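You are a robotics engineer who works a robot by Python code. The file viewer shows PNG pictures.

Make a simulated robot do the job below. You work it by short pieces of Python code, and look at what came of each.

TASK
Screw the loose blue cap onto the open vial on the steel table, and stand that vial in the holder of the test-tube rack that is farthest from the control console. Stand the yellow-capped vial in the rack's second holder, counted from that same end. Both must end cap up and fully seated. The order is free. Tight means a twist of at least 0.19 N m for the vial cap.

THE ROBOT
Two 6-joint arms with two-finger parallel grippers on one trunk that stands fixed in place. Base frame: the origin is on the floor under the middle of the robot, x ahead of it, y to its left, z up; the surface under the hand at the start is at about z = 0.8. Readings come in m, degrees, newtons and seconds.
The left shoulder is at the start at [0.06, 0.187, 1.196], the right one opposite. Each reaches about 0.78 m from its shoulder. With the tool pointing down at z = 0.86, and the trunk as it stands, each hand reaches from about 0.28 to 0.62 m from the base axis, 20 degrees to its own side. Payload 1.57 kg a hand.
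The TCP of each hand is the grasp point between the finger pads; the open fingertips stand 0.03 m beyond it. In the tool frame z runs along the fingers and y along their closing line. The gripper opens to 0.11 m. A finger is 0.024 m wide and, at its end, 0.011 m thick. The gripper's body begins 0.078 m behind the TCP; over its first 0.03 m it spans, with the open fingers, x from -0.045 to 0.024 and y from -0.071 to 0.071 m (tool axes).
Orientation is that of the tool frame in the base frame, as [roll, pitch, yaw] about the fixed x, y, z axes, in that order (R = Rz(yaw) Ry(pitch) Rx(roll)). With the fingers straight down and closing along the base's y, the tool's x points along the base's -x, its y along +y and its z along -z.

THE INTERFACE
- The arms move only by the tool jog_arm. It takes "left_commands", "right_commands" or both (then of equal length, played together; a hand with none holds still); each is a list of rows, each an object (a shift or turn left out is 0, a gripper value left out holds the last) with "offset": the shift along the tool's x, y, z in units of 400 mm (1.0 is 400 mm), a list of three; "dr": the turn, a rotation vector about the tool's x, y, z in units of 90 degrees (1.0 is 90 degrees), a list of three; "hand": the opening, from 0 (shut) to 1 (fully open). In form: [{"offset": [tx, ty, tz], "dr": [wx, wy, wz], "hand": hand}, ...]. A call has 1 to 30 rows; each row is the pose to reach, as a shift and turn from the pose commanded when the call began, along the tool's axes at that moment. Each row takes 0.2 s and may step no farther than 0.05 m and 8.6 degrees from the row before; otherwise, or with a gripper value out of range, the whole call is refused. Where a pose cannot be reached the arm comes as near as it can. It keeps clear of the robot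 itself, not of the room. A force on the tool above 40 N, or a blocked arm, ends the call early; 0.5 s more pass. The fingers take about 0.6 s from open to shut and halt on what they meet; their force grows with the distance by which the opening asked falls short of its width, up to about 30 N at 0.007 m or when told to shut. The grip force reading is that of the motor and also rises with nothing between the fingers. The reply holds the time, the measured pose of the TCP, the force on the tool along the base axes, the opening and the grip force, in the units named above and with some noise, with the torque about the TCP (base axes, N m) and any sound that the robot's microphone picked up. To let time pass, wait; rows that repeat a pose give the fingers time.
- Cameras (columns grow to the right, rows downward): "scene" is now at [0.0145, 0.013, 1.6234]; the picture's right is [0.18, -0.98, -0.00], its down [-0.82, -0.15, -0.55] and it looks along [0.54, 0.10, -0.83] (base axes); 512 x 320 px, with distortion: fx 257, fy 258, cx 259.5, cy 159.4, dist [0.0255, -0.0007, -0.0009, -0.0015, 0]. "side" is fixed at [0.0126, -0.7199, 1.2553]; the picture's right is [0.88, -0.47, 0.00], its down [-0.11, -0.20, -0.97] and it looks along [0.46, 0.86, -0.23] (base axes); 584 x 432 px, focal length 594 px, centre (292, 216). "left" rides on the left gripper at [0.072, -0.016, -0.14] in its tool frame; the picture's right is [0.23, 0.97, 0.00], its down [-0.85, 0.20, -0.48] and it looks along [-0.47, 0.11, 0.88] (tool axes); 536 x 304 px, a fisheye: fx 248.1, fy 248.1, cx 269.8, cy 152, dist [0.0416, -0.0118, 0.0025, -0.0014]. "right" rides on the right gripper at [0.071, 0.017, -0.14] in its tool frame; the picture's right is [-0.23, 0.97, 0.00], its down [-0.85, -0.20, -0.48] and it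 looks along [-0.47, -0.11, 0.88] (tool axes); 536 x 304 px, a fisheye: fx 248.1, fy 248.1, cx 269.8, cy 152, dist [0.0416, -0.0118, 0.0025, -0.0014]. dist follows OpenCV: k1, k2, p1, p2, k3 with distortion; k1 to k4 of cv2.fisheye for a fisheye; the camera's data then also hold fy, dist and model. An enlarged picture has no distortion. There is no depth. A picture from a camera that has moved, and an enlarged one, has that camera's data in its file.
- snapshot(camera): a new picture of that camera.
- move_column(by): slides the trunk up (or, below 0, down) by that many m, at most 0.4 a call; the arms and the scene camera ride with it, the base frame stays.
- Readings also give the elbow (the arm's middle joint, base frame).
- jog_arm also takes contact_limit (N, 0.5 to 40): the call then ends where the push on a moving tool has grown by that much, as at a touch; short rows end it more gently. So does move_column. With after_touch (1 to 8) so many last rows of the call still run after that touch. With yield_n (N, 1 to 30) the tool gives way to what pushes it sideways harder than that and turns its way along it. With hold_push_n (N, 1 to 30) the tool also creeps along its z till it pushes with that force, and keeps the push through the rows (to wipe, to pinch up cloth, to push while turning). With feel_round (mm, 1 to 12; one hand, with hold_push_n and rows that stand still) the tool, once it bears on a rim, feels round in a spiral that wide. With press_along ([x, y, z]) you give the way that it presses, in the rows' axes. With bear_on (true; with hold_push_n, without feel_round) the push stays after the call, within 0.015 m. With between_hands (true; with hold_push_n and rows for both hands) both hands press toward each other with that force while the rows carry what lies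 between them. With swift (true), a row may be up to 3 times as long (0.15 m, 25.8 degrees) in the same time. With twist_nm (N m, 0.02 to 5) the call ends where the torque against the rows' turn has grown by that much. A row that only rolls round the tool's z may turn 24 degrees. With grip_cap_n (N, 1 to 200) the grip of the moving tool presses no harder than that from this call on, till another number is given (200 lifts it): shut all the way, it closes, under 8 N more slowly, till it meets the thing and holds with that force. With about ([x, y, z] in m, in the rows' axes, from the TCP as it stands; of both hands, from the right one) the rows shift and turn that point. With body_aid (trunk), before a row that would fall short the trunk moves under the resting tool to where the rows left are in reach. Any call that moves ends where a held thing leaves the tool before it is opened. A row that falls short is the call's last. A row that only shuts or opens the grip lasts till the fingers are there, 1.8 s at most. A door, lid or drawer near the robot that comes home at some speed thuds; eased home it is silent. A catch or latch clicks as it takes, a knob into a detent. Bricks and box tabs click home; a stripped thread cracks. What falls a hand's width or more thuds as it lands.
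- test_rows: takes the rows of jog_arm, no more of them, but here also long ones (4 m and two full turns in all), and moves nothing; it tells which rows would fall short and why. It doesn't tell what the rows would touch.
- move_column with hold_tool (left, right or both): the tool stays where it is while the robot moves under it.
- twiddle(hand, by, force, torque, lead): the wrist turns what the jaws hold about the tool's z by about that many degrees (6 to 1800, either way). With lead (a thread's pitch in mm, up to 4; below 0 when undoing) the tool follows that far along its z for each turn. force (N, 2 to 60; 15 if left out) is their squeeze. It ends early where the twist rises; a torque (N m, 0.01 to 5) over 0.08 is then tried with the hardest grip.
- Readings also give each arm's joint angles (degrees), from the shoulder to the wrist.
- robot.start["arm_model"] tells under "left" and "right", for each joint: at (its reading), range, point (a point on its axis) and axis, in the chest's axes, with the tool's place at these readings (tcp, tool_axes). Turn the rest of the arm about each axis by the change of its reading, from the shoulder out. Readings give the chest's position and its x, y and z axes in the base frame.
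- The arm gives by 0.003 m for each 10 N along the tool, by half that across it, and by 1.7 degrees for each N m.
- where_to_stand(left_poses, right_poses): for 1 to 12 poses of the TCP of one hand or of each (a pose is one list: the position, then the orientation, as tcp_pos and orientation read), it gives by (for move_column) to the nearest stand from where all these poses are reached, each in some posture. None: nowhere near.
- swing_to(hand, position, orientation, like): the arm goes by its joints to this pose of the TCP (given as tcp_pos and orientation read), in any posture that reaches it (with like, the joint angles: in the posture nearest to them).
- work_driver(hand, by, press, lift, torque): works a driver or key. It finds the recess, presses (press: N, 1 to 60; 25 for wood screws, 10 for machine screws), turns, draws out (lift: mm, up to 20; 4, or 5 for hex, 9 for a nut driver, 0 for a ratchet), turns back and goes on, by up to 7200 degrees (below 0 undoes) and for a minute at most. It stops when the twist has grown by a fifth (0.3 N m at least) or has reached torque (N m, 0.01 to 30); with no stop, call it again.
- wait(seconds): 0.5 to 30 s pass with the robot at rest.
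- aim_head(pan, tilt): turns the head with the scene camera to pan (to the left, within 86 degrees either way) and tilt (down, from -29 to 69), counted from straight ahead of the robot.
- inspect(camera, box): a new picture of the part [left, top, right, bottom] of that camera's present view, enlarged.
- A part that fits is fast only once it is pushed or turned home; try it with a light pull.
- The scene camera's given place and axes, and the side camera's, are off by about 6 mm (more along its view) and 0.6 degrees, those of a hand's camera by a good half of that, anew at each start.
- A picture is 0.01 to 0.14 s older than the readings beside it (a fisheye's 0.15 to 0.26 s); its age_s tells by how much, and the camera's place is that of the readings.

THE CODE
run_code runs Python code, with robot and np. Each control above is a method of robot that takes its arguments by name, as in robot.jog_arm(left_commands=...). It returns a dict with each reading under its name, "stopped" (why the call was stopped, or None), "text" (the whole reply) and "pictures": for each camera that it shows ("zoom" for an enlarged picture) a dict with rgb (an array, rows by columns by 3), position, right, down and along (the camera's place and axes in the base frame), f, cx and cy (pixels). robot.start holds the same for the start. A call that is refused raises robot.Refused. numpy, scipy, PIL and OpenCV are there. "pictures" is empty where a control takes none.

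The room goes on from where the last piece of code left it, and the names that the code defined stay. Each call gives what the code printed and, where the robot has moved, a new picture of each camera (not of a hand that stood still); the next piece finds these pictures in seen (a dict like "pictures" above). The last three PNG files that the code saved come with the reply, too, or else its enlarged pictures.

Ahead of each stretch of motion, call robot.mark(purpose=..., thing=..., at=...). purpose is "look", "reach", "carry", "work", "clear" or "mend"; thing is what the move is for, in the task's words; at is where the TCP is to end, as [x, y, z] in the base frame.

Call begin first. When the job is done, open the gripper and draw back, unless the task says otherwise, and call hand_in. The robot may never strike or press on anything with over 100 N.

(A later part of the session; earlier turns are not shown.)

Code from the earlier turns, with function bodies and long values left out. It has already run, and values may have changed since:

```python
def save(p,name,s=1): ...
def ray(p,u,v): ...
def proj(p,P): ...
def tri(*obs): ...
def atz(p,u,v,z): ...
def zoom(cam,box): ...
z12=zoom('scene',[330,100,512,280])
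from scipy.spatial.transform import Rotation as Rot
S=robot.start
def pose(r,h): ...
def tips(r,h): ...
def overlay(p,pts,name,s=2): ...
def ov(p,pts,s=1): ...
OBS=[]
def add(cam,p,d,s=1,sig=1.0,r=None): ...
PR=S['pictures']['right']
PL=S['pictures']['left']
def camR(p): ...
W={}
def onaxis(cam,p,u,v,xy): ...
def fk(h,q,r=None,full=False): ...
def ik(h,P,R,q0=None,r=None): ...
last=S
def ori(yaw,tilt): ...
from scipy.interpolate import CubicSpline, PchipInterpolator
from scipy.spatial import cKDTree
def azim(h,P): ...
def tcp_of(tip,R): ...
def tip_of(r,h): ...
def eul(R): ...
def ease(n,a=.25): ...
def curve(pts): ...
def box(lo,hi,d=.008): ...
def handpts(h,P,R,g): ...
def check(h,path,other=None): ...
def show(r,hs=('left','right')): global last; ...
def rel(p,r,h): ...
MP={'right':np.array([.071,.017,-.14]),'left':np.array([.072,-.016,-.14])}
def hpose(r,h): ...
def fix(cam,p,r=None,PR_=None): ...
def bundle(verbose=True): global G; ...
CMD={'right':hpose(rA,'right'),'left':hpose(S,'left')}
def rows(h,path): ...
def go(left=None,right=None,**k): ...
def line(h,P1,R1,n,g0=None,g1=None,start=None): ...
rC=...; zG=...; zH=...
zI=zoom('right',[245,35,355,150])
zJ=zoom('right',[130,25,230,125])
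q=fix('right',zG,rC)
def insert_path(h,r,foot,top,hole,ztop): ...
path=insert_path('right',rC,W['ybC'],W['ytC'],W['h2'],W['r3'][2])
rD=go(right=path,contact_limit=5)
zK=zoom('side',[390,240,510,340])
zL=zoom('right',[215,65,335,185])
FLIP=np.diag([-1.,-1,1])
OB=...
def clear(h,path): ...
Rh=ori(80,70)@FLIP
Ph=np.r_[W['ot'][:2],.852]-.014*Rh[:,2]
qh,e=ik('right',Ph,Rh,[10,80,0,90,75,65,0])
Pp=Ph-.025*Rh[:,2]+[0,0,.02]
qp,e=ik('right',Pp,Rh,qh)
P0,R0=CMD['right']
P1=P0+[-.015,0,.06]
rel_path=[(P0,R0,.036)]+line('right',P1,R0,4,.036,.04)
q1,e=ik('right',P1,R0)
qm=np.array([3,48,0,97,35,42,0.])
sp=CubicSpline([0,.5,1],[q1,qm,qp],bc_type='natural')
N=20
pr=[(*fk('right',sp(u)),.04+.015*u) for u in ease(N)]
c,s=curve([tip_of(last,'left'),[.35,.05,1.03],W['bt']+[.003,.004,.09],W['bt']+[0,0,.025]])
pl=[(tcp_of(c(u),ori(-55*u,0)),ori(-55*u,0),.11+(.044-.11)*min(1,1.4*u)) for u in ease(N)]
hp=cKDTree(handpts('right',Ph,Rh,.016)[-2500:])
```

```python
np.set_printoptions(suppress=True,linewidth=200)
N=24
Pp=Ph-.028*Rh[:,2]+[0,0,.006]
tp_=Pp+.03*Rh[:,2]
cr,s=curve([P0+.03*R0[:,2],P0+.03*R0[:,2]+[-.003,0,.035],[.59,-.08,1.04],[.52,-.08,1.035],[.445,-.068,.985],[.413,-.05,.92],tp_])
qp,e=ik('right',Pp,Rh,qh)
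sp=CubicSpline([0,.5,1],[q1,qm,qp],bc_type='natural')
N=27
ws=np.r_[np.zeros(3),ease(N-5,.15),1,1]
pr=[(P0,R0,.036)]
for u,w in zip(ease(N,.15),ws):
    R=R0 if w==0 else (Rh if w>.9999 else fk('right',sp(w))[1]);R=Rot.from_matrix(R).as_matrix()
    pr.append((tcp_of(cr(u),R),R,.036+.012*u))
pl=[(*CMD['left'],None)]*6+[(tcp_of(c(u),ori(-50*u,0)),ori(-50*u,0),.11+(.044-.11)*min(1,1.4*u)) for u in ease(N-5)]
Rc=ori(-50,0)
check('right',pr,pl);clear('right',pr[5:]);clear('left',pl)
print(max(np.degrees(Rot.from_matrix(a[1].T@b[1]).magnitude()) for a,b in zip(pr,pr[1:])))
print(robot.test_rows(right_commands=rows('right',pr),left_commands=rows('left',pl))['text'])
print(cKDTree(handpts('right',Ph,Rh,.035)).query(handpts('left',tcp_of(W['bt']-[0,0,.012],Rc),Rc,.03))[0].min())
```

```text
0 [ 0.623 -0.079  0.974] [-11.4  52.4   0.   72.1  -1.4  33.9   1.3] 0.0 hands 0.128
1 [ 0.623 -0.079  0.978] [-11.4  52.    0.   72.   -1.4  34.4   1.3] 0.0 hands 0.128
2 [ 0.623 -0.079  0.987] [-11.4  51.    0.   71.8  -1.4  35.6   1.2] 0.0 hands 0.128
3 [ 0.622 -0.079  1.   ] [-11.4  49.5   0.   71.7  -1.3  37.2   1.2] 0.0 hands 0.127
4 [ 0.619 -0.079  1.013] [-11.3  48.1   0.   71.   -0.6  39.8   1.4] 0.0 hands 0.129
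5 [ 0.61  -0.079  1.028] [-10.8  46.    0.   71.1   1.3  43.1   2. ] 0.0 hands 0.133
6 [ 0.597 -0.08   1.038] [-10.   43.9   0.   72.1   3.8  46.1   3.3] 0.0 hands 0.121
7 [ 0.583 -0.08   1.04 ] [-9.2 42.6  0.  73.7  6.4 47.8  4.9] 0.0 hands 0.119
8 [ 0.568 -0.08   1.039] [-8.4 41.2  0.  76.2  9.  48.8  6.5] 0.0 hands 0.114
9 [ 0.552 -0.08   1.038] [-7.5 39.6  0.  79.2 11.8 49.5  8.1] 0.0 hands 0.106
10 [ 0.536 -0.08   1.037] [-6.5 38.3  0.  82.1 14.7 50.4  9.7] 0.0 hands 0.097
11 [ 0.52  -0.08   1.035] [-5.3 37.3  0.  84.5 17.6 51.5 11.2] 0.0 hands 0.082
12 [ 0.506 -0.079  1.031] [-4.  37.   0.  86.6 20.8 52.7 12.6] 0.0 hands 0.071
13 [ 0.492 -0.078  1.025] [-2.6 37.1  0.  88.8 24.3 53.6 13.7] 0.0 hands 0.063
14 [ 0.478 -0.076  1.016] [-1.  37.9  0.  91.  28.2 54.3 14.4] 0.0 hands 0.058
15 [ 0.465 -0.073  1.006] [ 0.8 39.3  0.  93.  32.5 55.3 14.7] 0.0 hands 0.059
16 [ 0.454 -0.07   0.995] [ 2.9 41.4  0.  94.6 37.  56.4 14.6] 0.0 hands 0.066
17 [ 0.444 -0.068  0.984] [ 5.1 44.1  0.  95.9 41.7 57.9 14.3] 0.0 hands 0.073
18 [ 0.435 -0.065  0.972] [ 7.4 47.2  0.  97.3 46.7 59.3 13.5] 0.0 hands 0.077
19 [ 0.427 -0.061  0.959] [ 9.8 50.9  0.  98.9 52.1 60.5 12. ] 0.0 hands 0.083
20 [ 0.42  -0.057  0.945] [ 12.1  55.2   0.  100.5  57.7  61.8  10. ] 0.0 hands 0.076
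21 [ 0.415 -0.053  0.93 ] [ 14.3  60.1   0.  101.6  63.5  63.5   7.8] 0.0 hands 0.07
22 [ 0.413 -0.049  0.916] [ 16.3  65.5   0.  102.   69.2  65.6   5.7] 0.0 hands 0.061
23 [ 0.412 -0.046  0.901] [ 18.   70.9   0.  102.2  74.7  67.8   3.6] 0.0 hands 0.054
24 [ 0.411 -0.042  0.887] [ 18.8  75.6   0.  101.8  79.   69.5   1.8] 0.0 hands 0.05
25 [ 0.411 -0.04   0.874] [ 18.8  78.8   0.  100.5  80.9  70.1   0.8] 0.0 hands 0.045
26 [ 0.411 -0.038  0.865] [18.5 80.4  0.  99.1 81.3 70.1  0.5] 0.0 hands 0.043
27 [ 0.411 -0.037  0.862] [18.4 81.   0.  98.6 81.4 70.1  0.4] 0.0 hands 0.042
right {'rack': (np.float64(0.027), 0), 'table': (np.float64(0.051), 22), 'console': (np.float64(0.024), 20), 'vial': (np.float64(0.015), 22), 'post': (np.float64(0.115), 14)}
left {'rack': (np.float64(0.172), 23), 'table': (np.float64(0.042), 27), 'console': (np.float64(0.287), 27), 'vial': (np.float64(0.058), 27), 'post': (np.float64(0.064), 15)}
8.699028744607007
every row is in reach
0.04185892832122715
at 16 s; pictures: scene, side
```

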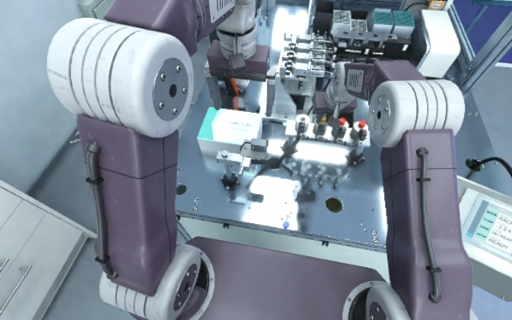

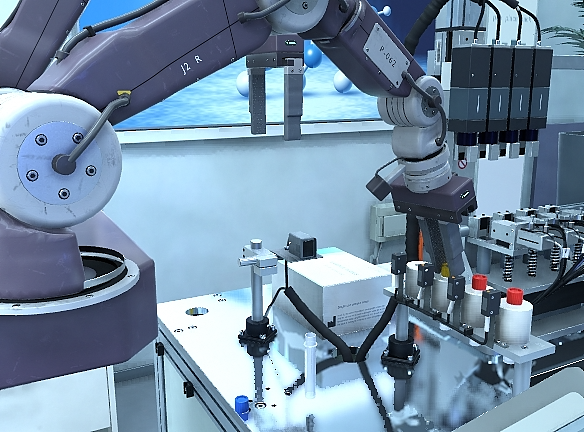

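```python
A_=np.array([.4499,-.4237,1.0119]);B_=np.array([.2985,-.3669,.9354])
q12=fix('scene',z12);SR=fix('right',PR,S);SS=fix('side',S['pictures']['side']);SL=fix('left',PL,S)
for z in (.8,.9,.93,.96,1.0):
    print(z,atz(q12,398,133,z),atz(q12,347,241,z),atz(q12,428,145,z),atz(q12,375,252,z),'|',atz(SR,147,126.5,z),atz(SR,162,33,z),atz(SR,185,31,z))
print('base',atz(q12,307,262,.8),atz(q12,326,190,.8),atz(SR,185,31,.8),atz(SR,186,97,.8))
zz=zoom('side',[420,330,584,432]);save(ov(fix('side',zz),[A_,B_],2),'a.png')
save(PR['rgb'][10:150,30:220],'b.png',5)
save(z12['rgb'][110:300,270:470],'c.png',4)
```

```text
0.8 [ 0.6013 -0.5832  0.8   ] [ 0.3542 -0.4446  0.8   ] [ 0.5826 -0.6355  0.8   ] [ 0.3426 -0.4892  0.8   ] | [ 0.5056 -0.5615  0.8   ] [ 0.2844 -0.4252  0.8   ] [ 0.2994 -0.367   0.8   ]
0.9 [ 0.5298 -0.5089  0.9   ] [ 0.3132 -0.3873  0.9   ] [ 0.5134 -0.5547  0.9   ] [ 0.303  -0.4264  0.9   ] | [ 0.4793 -0.4962  0.9   ] [ 0.295  -0.3827  0.9   ] [ 0.3075 -0.3342  0.9   ]
0.93 [ 0.5084 -0.4866  0.93  ] [ 0.3008 -0.3701  0.93  ] [ 0.4926 -0.5305  0.93  ] [ 0.2911 -0.4076  0.93  ] | [ 0.4714 -0.4766  0.93  ] [ 0.2982 -0.3699  0.93  ] [ 0.3099 -0.3244  0.93  ]
0.96 [ 0.4869 -0.4643  0.96  ] [ 0.2885 -0.353   0.96  ] [ 0.4719 -0.5063  0.96  ] [ 0.2792 -0.3888  0.96  ] | [ 0.4635 -0.457   0.96  ] [ 0.3014 -0.3572  0.96  ] [ 0.3124 -0.3145  0.96  ]
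1.0 [ 0.4583 -0.4346  1.    ] [ 0.2721 -0.3301  1.    ] [ 0.4442 -0.474   1.    ] [ 0.2633 -0.3637  1.    ] | [ 0.453  -0.4309  1.    ] [ 0.3056 -0.3402  1.    ] [ 0.3156 -0.3014  1.    ]
base [ 0.3044 -0.3708  0.8   ] [ 0.4479 -0.4222  0.8   ] [ 0.2994 -0.367   0.8   ] [ 0.458  -0.4176  0.8   ]
at 16 s; pictures: a.png, b.png, c.png
```

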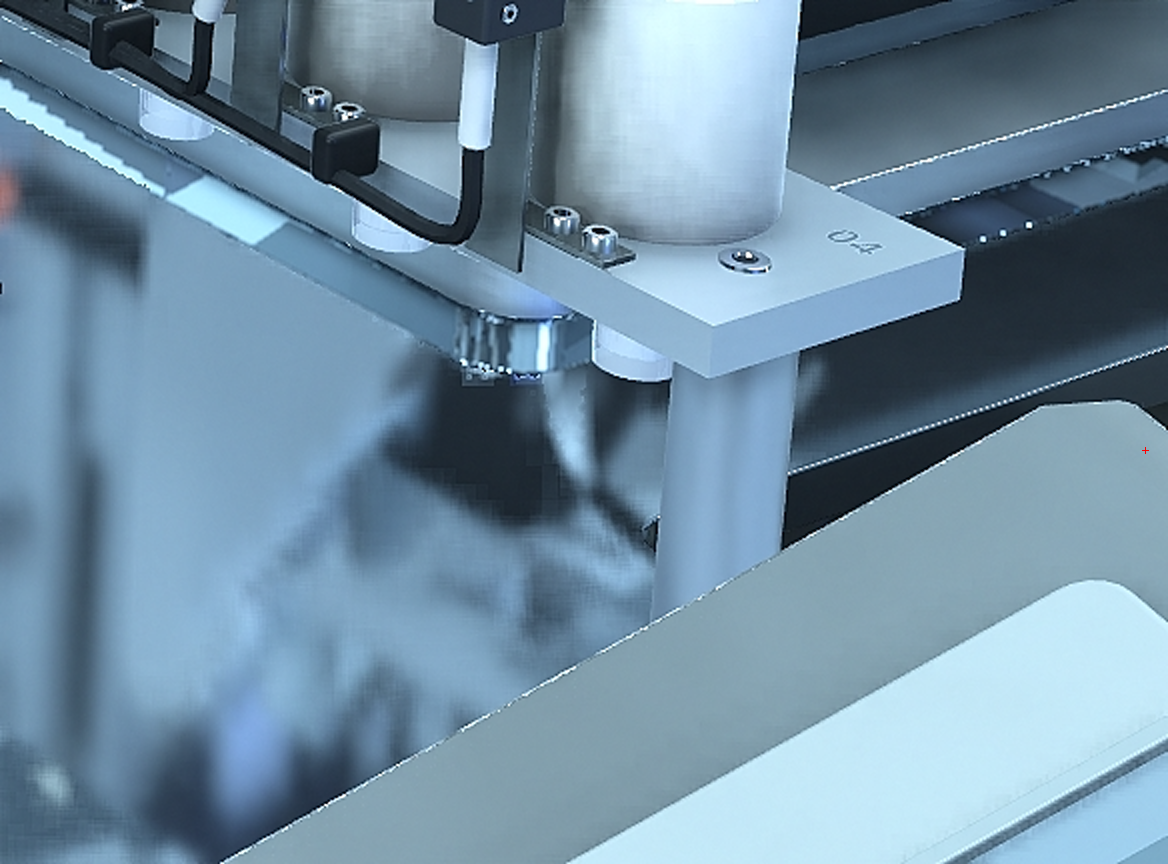

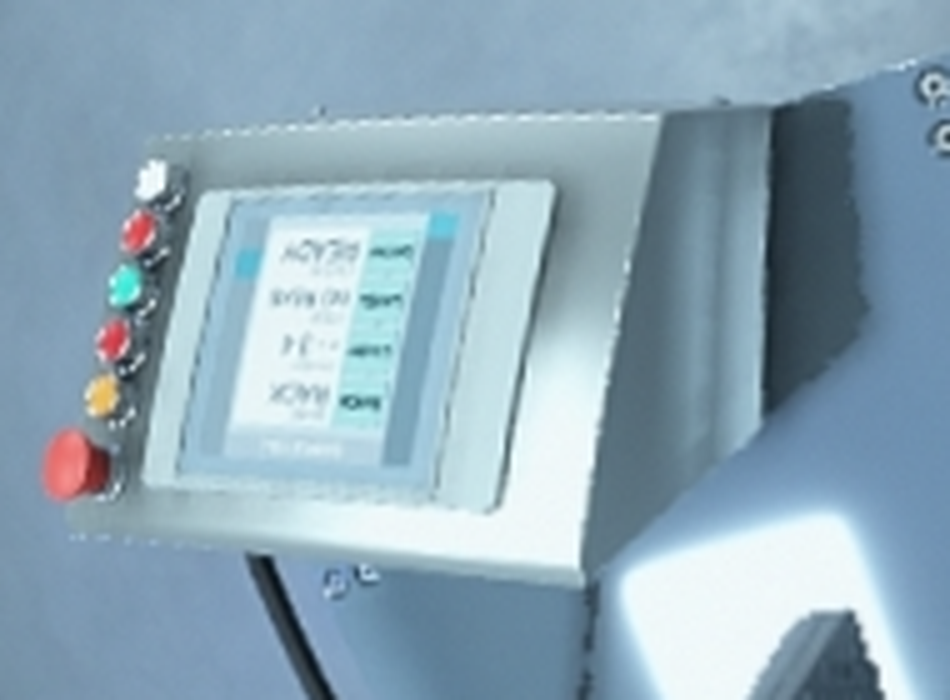

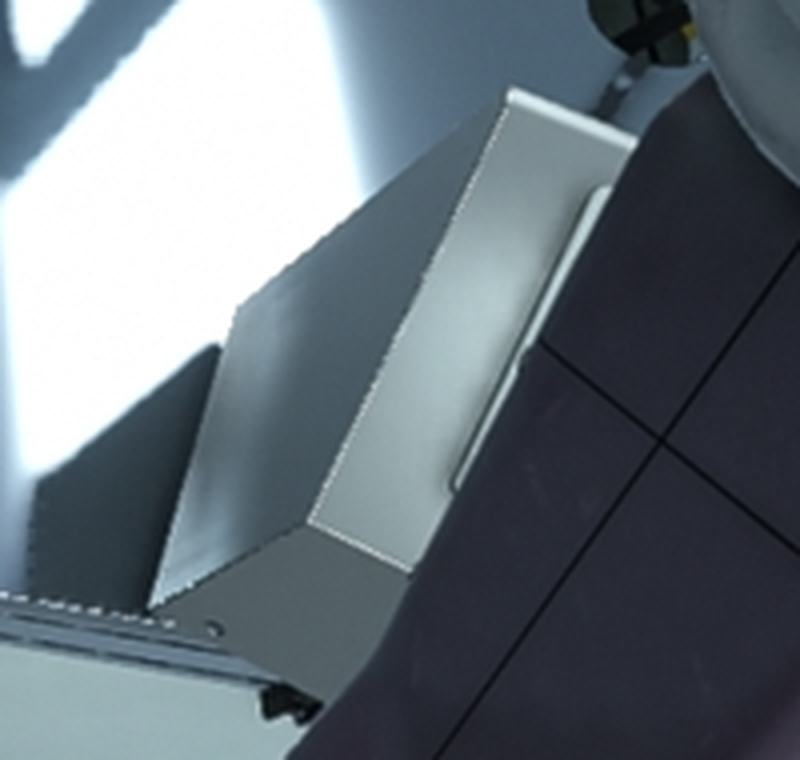

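```python
P1=P0+[-.012,0,.055]
robot.mark(purpose='clear',thing='yellow-capped vial',at=P1.tolist())
r=go(right=[(P0,R0,.036)]+line('right',P1,R0,4,.036,.038))
cr,s=curve([P1+.03*R0[:,2],[.58,-.08,1.04],[.52,-.078,1.035],[.445,-.063,.985],[.413,-.046,.925],tp_])
N=25
ws=np.r_[ease(N-1,.15),1]
pr=[]
for u,w in zip(ease(N,.15),ws):
    R=Rh if w>.9999 else Rot.from_matrix(fk('right',sp(w))[1]).as_matrix()
    pr.append((tcp_of(cr(u),R),R,.038+.010*u))
pl=[(tcp_of(c(u),ori(-50*u,0)),ori(-50*u,0),.11+(.044-.11)*min(1,1.4*u)) for u in ease(N)]
clear('right',pr);clear('left',pl)
d=min(cKDTree(handpts('right',*a)).query(handpts('left',*b))[0].min() for a,b in zip(pr,pl));print(d)
t=robot.test_rows(right_commands=rows('right',pr),left_commands=rows('left',pl))['text'];print(t)
if 'every row' in t and d>.03:
    robot.mark(purpose='reach',thing='blue cap (left hand) and open vial (right hand)',at=tcp_of(W['bt']-[0,0,.012],Rc).tolist())
    rE=go(left=pl,right=pr)
    u,v=proj(fix('right',PR),np.r_[W['ot'][:2],.86]);zM=zoom('right',[u-75,v-75,u+75,v+75])
    u,v=proj(fix('left',PL),W['bt']);zN=zoom('left',[u-55,v-40,u+55,v+70])
    pts=[W[n] for n in W]
    save(ov(fix('right',zM),pts,2),'a.png');save(ov(fix('left',zN),pts,2),'b.png')
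```

```text
t 18.0 stopped None
left tip [0.4391 0.136  1.1669] [-180.0, -0.1, -180.0] F [-1.0, 0.1, 0.0] T [0.02, -0.02, 0.02] gap 0.1101 0.0 [-7.8, 19.6, 0.0, 80.7, 0.1, 79.7, 7.8]
right tip [ 0.6102 -0.0787  1.0296] [-179.4, 21.7, -168.8] F [0.7, 0.2, 0.8] T [0.0, -0.02, -0.04] gap 0.0361 0.2 [-11.6, 44.0, 0.0, 75.2, -1.2, 39.1, 1.2]
chest [0.0024, -0.0007, 1.1945] {"right joints allow a turn about the tool's z of": [170.0, -170.0]}
right reading - aim [-0.9 -0.2  0.3]
right {'rack': (np.float64(0.03), 0), 'table': (np.float64(0.051), 24), 'console': (np.float64(0.026), 23), 'vial': (np.float64(0.014), 21), 'post': (np.float64(0.106), 17)}
left {'rack': (np.float64(0.172), 19), 'table': (np.float64(0.042), 24), 'console': (np.float64(0.287), 24), 'vial': (np.float64(0.058), 24), 'post': (np.float64(0.064), 11)}
0.04240634312277527
every row is in reach
t 23.9 stopped None
left tip [ 0.3087 -0.0099  0.842 ] [179.8, 0.0, 130.2] F [-0.7, 0.0, 0.5] T [0.01, -0.06, 0.0] gap 0.044 0.0 [-38.7, 49.3, 0.0, 120.4, -1.3, 10.1, -9.8]
right tip [ 0.4103 -0.0371  0.8623] [179.5, -70.3, 80.5] F [0.1, -0.7, 0.2] T [0.02, -0.02, 0.0] gap 0.0481 0.0 [18.4, 81.2, 0.0, 98.9, 81.9, 70.2, -0.4]
chest [0.0024, -0.0015, 1.1968] {"left joints allow a turn about the tool's z of": [160.0, -180.0], "right joints allow a turn about the tool's z of": [170.0, -170.0]}
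left reading - aim [-1.2 -0.1  0.3]
right reading - aim [-0.8  0.1  0. ]
at 24 s; pictures: scene, right, left, side, a.png, b.png
```

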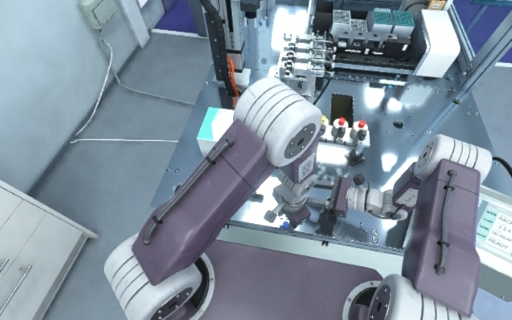

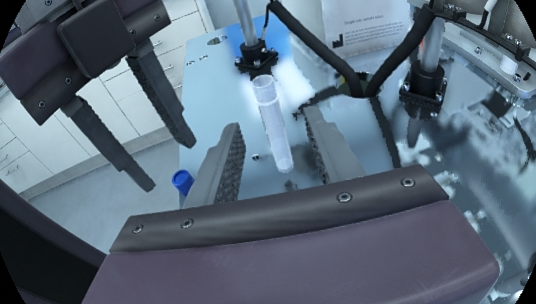

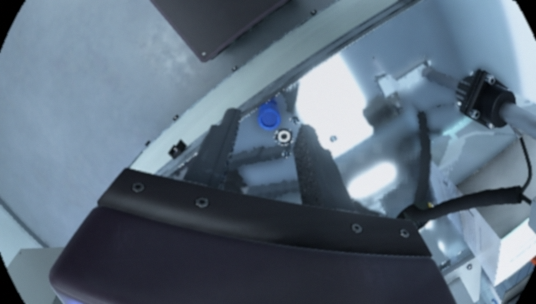

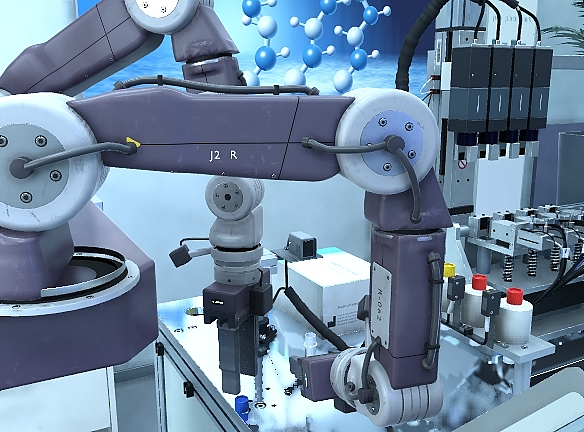

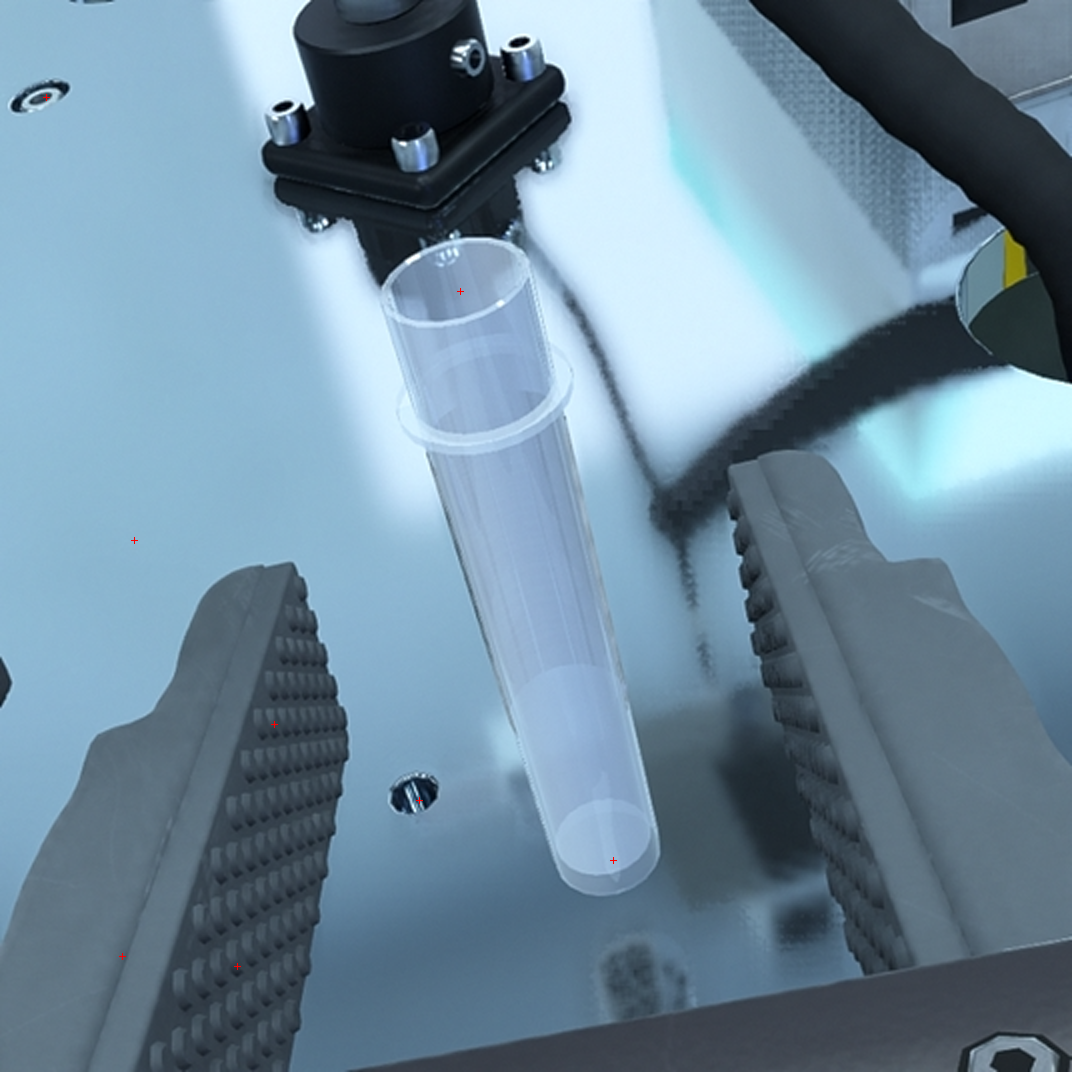

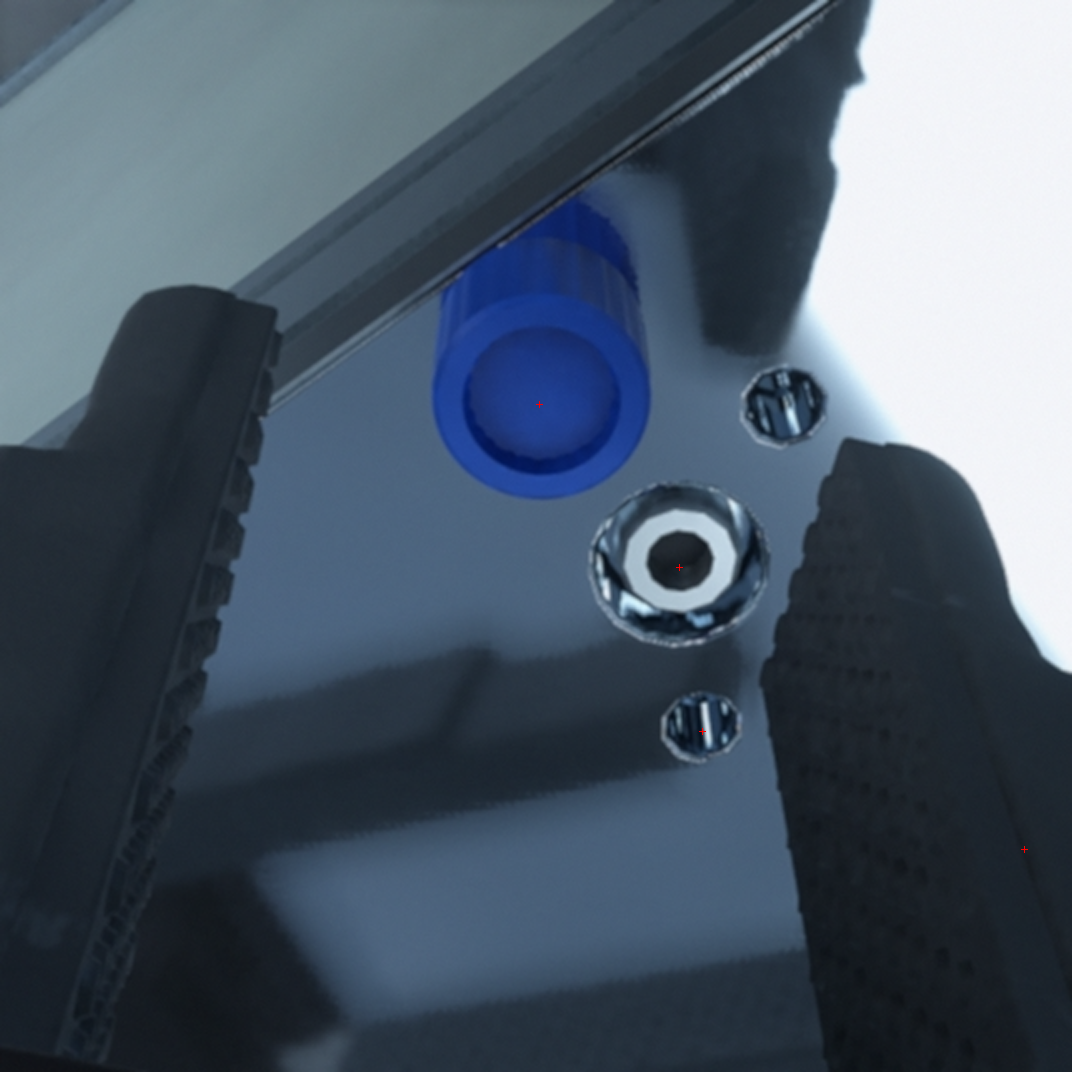

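```python
zO=zoom('right',[120,120,210,210]);zP=zoom('side',[205,365,285,425])
pts=[W['bt']]+list(tips(rE,'left').values())
save(ov(fix('right',zO),pts,2),'a.png');save(ov(fix('side',zP),pts,2),'b.png')
```

```text
at 24 s; pictures: a.png, b.png
```

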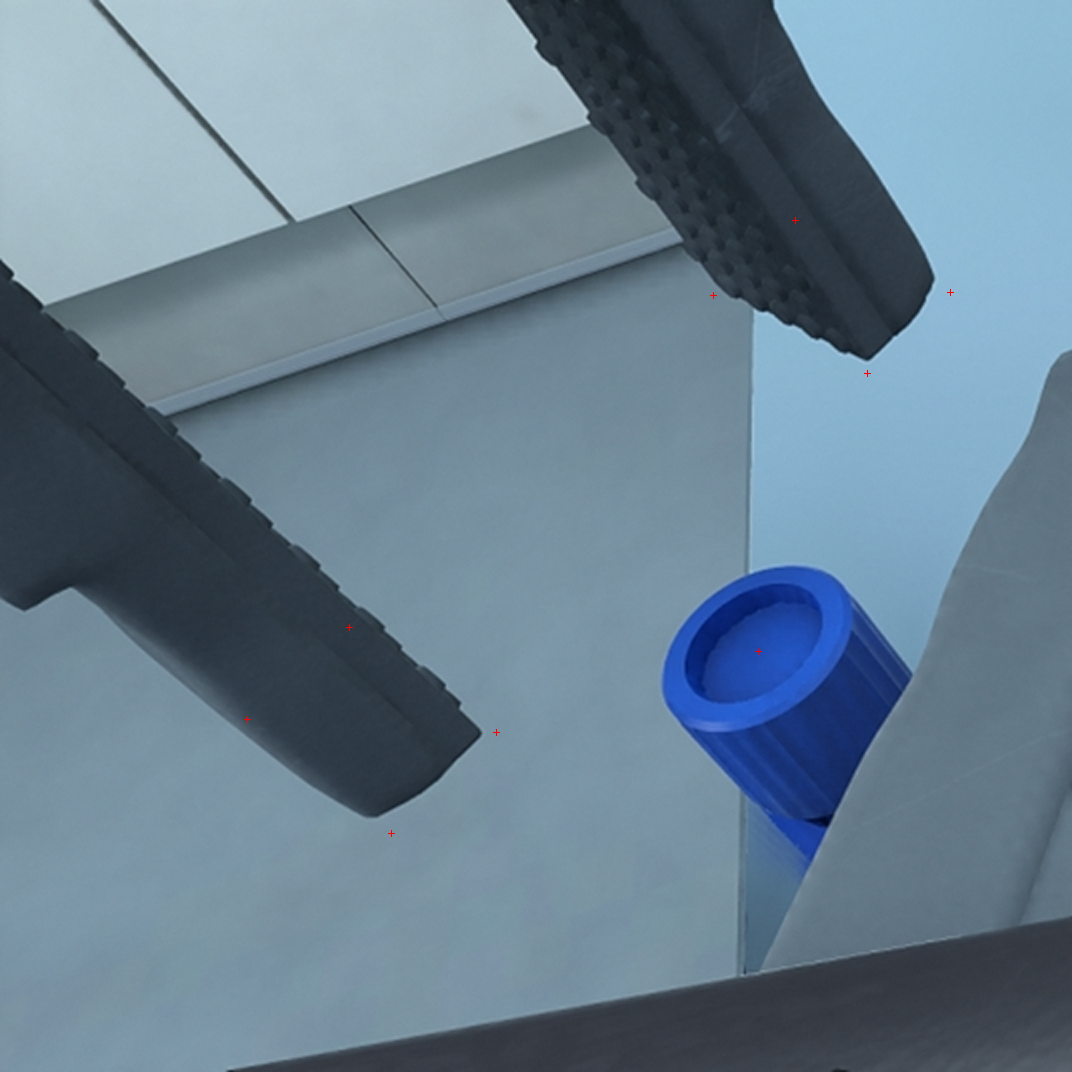

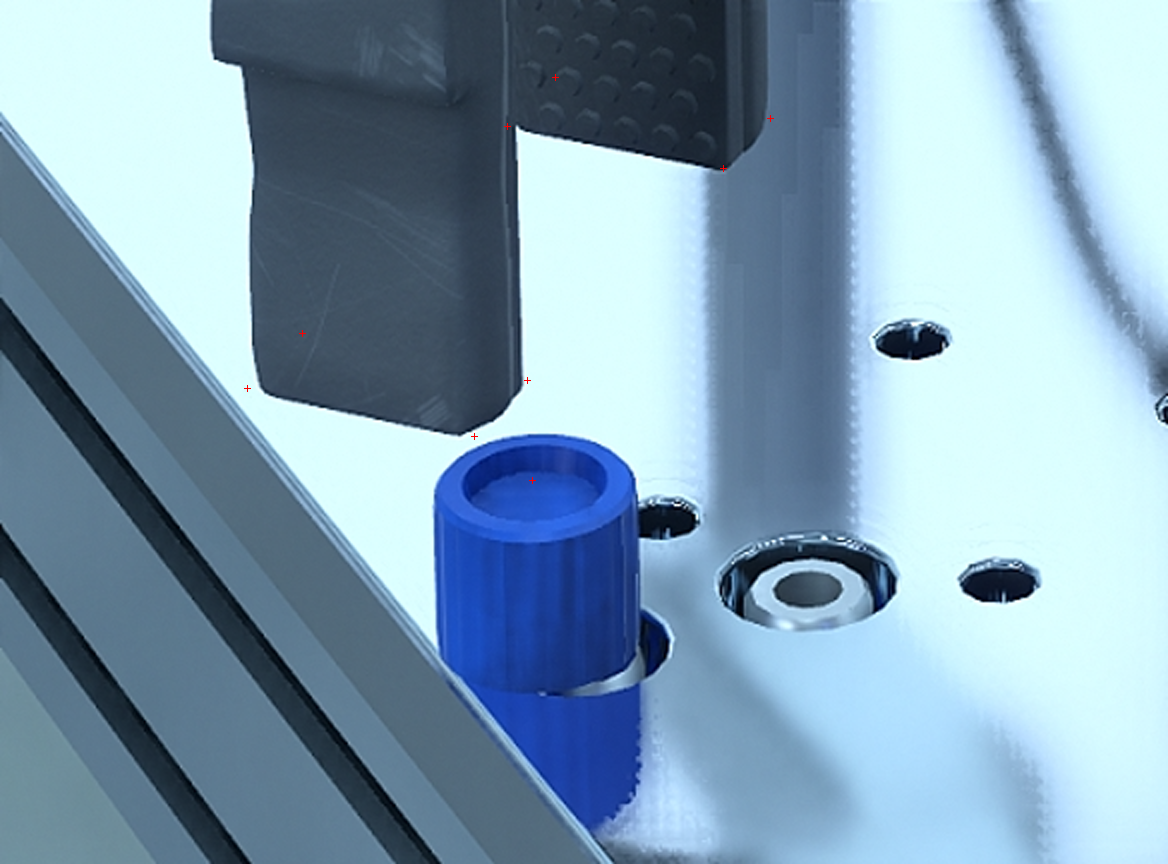

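```python
add('right',zM,{'ot':(457,282),'T_ob':(608,855),'T_s2':(414,793.5),'T_l3':(40,96)},s=2,sig=2,r=rE)
add('right',zM,{('right','p',1,-1):(293,563),('right','p',1,1):(728,466)},s=2,sig=4,r=rE)
add('left',zN,{'bt':(542,400),'T_b':(679,563),'T_s3':(701,727)},s=2,sig=2,r=rE)
add('left',zN,{('left','p',1,-1):(277,309),('left','p',1,1):(845,438)},s=2,sig=4,r=rE)
add('right',zO,{'bt':(753,644)},s=2,sig=2,r=rE)
add('right',zO,{('left','p',-1,-1):(482,734),('left','p',-1,1):(869,360)},s=2,sig=4,r=rE)
add('side',zP,{'bt':(535,483),'T_b':(808,581),'T_s':(912,339),'T_s3':(1000,580)},s=2,sig=2,r=rE)
add('side',zP,{('left','p',-1,-1):(523,385),('left','p',-1,1):(726,170)},s=2,sig=4,r=rE)
bundle()
for h in MP: print(h,'true - CMD',((hpose(rE,h)[0]-CMD[h][0])*1e3).round(1),np.degrees(Rot.from_matrix(hpose(rE,h)[1]@CMD[h][1].T).as_rotvec()).round(2))
```

```text
scene [ 2.7 -8.3  7.3] [-0.81 -1.04 -0.48]
side [ 50.7 -22.    7.7] [-0.97 -3.5   0.59]
left [-3.1  4.9 -2.7] [ 1.41  1.33 -1.5 ]
right [-5.5  7.3 -3.3] [ 1.97  1.16 -0.52]
('right', 0.0) [ 8.3 -3.6 -1.9] [-0.59 -0.4   0.45]
('left', 0.0) [-0.4  1.6 -0.5] [ 0.06 -0.03  0.56]
('right', 3.8) [-2.2  1.9  0.9] [-0.07 -0.27  0.23]
('right', 11.3) [ 0.6  4.4 -1.5] [-0.05 -0.14  0.19]
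('right', 23.9) [-3.5 -5.2  5.6] [ 0.75 -0.06 -1.93]
('left', 23.9) [-1.2  0.1 -0.4] [ 0.02  0.14 -0.02]
G [ 0.0112  0.0008  0.0278  0.02    0.025   0.0456 -0.089   0.7997] rms 3.63
bt [ 0.3085 -0.0085  0.8185] [0.4 0.4 0.6]
h1 [ 0.6155 -0.0098  0.9692] [0.6 0.6 0.7]
h2 [ 0.6172 -0.0729  0.9693] [0.6 0.5 0.7]
ot [ 0.4128 -0.0225  0.8983] [0.4 0.4 0.6]
r3 [ 0.6189 -0.1358  0.988 ] [0.6 0.5 0.7]
r4 [ 0.62   -0.1981  0.9879] [0.6 0.5 0.7]
ybC [ 0.6162 -0.0731  0.9831] [0.6 0.5 0.7]
yt [0.3444 0.0879 0.9036] [0.4 0.5 0.6]
ytC [ 0.6185 -0.075   1.0842] [0.7 0.5 0.7]
outlier side T_s2 0.0 3.1
outlier side T_l3 0.0 32.9
outlier side T_l4 0.0 3.6
outlier scene T_s2 0.0 2.7
outlier right ot 0.0 2.9
outlier right bt 0.0 3.3
outlier right T_b 0.0 3.2
outlier right T_s2 0.0 3.7
outlier right T_s3 0.0 2.9
outlier left bt 0.0 3.8
outlier left T_s2 0.0 4.3
outlier scene h1 0.0 3.1
outlier scene h2 0.0 2.5
outlier side r4 0.0 3.0
outlier right h2 0.0 3.4
outlier left T_hM 0.0 2.8
outlier left T_hL 0.0 2.8
outlier left T_l3 0.0 26.2
outlier left T_l4 0.0 2.5
outlier right T_hL 0.0 5.2
outlier right T_l2 0.0 3.7
outlier right T_l3 0.0 20.4
outlier right T_l4 0.0 5.2
outlier right ('right', 's1', 1, -1) 0.0 5.0
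outlier right ('right', 's1', 1, 1) 0.0 6.8
outlier right ('right', 's2', 1, 1) 0.0 4.0
outlier left ('left', 's2', 1, -1) 0.0 3.7
outlier left ('left', 's1', 1, -1) 0.0 2.9
outlier left ('left', 's1', 1, 1) 0.0 4.1
outlier left ('left', 's2', 1, 1) 0.0 5.7
outlier scene ('left', 's2', 1, -1) 0.0 2.5
outlier scene ('right', 'p', 1, 1) 0.0 3.6
outlier scene ('right', 'p', 1, -1) 0.0 2.9
outlier scene ('right', 'p', -1, -1) 0.0 3.5
outlier side ('left', 'p', 1, 1) 0.0 4.6
outlier side ('left', 'p', -1, 1) 0.0 4.6
outlier side ('right', 'p', 1, 1) 0.0 4.3
outlier side ('right', 'p', -1, 1) 0.0 3.3
outlier side ('right', 'p', 1, -1) 0.0 9.5
outlier right ('right', 'p', 1, -1) 0.0 4.5
outlier right ('right', 'p', -1, -1) 0.0 5.8
outlier right ('right', 'p', 1, 1) 0.0 3.8
outlier left ('left', 'p', 1, -1) 0.0 3.9
outlier left ('left', 'p', 1, 1) 0.0 3.1
outlier right yt 3.8 2.7
outlier right ('right', 'p', 1, -1) 3.8 3.3
outlier right ('right', 'p', 1, 1) 3.8 3.3
outlier right bt 3.8 4.3
outlier right T_s2 3.8 3.0
outlier right r3 3.8 3.2
outlier right r4 3.8 2.8
outlier side yt 3.8 2.5
outlier side ('right', 'p', 1, 1) 3.8 4.4
outlier side ('right', 'p', -1, 1) 3.8 5.2
outlier side ('right', 'p', 1, -1) 3.8 2.6
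outlier side T_ob 0.0 4.8
outlier side T_yb 0.0 3.8
outlier right ytC 11.3 3.1
outlier right ('right', 'p', 1, -1) 11.3 3.3
outlier right ('right', 'p', 1, 1) 11.3 3.0
outlier side ytC 11.3 5.6
outlier side h1 11.3 3.6
outlier side ('right', 'p', 1, 1) 11.3 2.6
outlier right T_ob 23.9 6.0
outlier right T_s2 23.9 9.2
outlier right T_l3 23.9 47.6
outlier right ('right', 'p', 1, -1) 23.9 3.3
outlier right ('right', 'p', 1, 1) 23.9 3.1
outlier right bt 23.9 7.5
outlier right ('left', 'p', -1, 1) 23.9 4.0
outlier side bt 23.9 2.7
outlier side ('left', 'p', -1, -1) 23.9 5.1
right true - CMD [-4.3 -5.1  5.6] [ 1.01 -0.29 -1.9 ]
left true - CMD [-2.3  0.1 -0.1] [ 0.15 -0.02  0.18]
at 24 s; pictures: none, as the robot has not moved
```

```python
OBS[:]=[o for o in OBS if not(o[1] is zM and o[2]=='T_l3')]
bundle()
for h in MP: print(h,'true - CMD',((hpose(rE,h)[0]-CMD[h][0])*1e3).round(1),np.degrees(Rot.from_matrix(hpose(rE,h)[1]@CMD[h][1].T).as_rotvec()).round(2))
```

```text
scene [-6.2 -0.3 12.9] [-0.12 -0.11  0.25]
side [-1.2 -3.6  2.7] [ 0.15 -0.04  0.09]
left [ 0.3 -0.7 -3.2] [ 0.02  0.06 -0.2 ]
right [-3.4  0.7 -3.1] [ 0.18 -0.01 -0.21]
('right', 0.0) [ 0.4 -1.  -0.2] [-0.03 -0.   -0.03]
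('left', 0.0) [ 0.2 -1.3  0.8] [-0.06 -0.01 -0.01]
('right', 3.8) [-0.5  0.4  0.9] [-0.03  0.05  0.06]
('right', 11.3) [ 0.4  0.7 -0.1] [-0.02 -0.03  0.02]
('right', 23.9) [ 0.2 -0.2  0. ] [-0.05 -0.05 -0.04]
('left', 23.9) [ 0.2 -0.3  0.1] [ 0.04  0.02 -0.01]
G [ 0.0116  0.0008  0.0298  0.0236  0.0251  0.0458 -0.0873  0.8003] rms 0.38
bt [ 0.3098 -0.0099  0.8172] [0.4 0.4 0.6]
h1 [ 0.6196 -0.0162  0.9698] [0.6 0.6 0.7]
h2 [ 0.6195 -0.0789  0.9698] [0.6 0.5 0.7]
ot [ 0.413  -0.026   0.8983] [0.4 0.4 0.6]
r3 [ 0.6195 -0.1417  0.9878] [0.6 0.5 0.7]
r4 [ 0.6193 -0.2043  0.9877] [0.6 0.6 0.7]
ybC [ 0.6185 -0.079   0.9835] [0.6 0.5 0.8]
yt [0.349  0.0859 0.9019] [0.4 0.5 0.6]
ytC [ 0.618  -0.0802  1.0848] [0.7 0.5 0.7]
right true - CMD [-0.6 -0.1  0.1] [ 0.21 -0.27 -0.01]
left true - CMD [-1.  -0.4  0.4] [ 0.17 -0.13  0.19]
at 24 s; pictures: none, as the robot has not moved
```

```python
for h in MP: CMD[h]=hpose(rE,h)
Ph=np.r_[W['ot'][:2],.855]-.014*Rh[:,2]
Pc=tcp_of(W['bt']-[0,0,.0122],Rc)
rF=go(right=line('right',Ph,Rh,5,.048,.028)+[(Ph,Rh,0.)],left=line('left',Pc,Rc,5,.044,.032)+[(Pc,Rc,0.)])
u,v=proj(fix('right',PR),np.r_[W['ot'][:2],.86]);zQ=zoom('right',[u-75,v-75,u+75,v+75])
u,v=proj(fix('left',PL),W['bt']);zR=zoom('left',[u-45,v-45,u+45,v+45])
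zS=zoom('side',[205,365,285,425])
pts=[W['ot'],W['T_ob'],W['bt'],W['T_b']]
save(ov(fix('right',zQ),pts,2),'a.png');save(ov(fix('left',zR),pts+[tip_of(rF,'left')+[0,0,.0122]],2),'b.png');save(ov(fix('side',zS),pts+list(tips(rF,'left').values()),2),'c.png')
```

```text
t 26.0 stopped None
left tip [ 0.3111 -0.0107  0.8057] [-179.8, 0.1, 129.9] F [0.5, -0.5, -0.4] T [0.03, 0.02, 0.04] gap 0.0189 29.7 [-38.1, 56.7, 0.0, 117.3, 2.1, 5.8, -14.1]
right tip [ 0.4155 -0.0116  0.8504] [-179.3, -69.9, 79.4] F [0.2, 0.5, -0.4] T [-0.01, 0.0, 0.01] gap 0.015 30.0 [13.5, 83.4, 0.0, 96.9, 86.5, 69.9, -0.2]
chest [0.0026, -0.0015, 1.1968] {"left joints allow a turn about the tool's z of": [160.0, -190.0], "right joints allow a turn about the tool's z of": [170.0, -170.0]}
left reading - aim [ 1.3 -0.7  0.7]
right reading - aim [ 0.  -0.4  0.9]
at 26 s; pictures: scene, right, left, side, a.png, b.png, c.png
```

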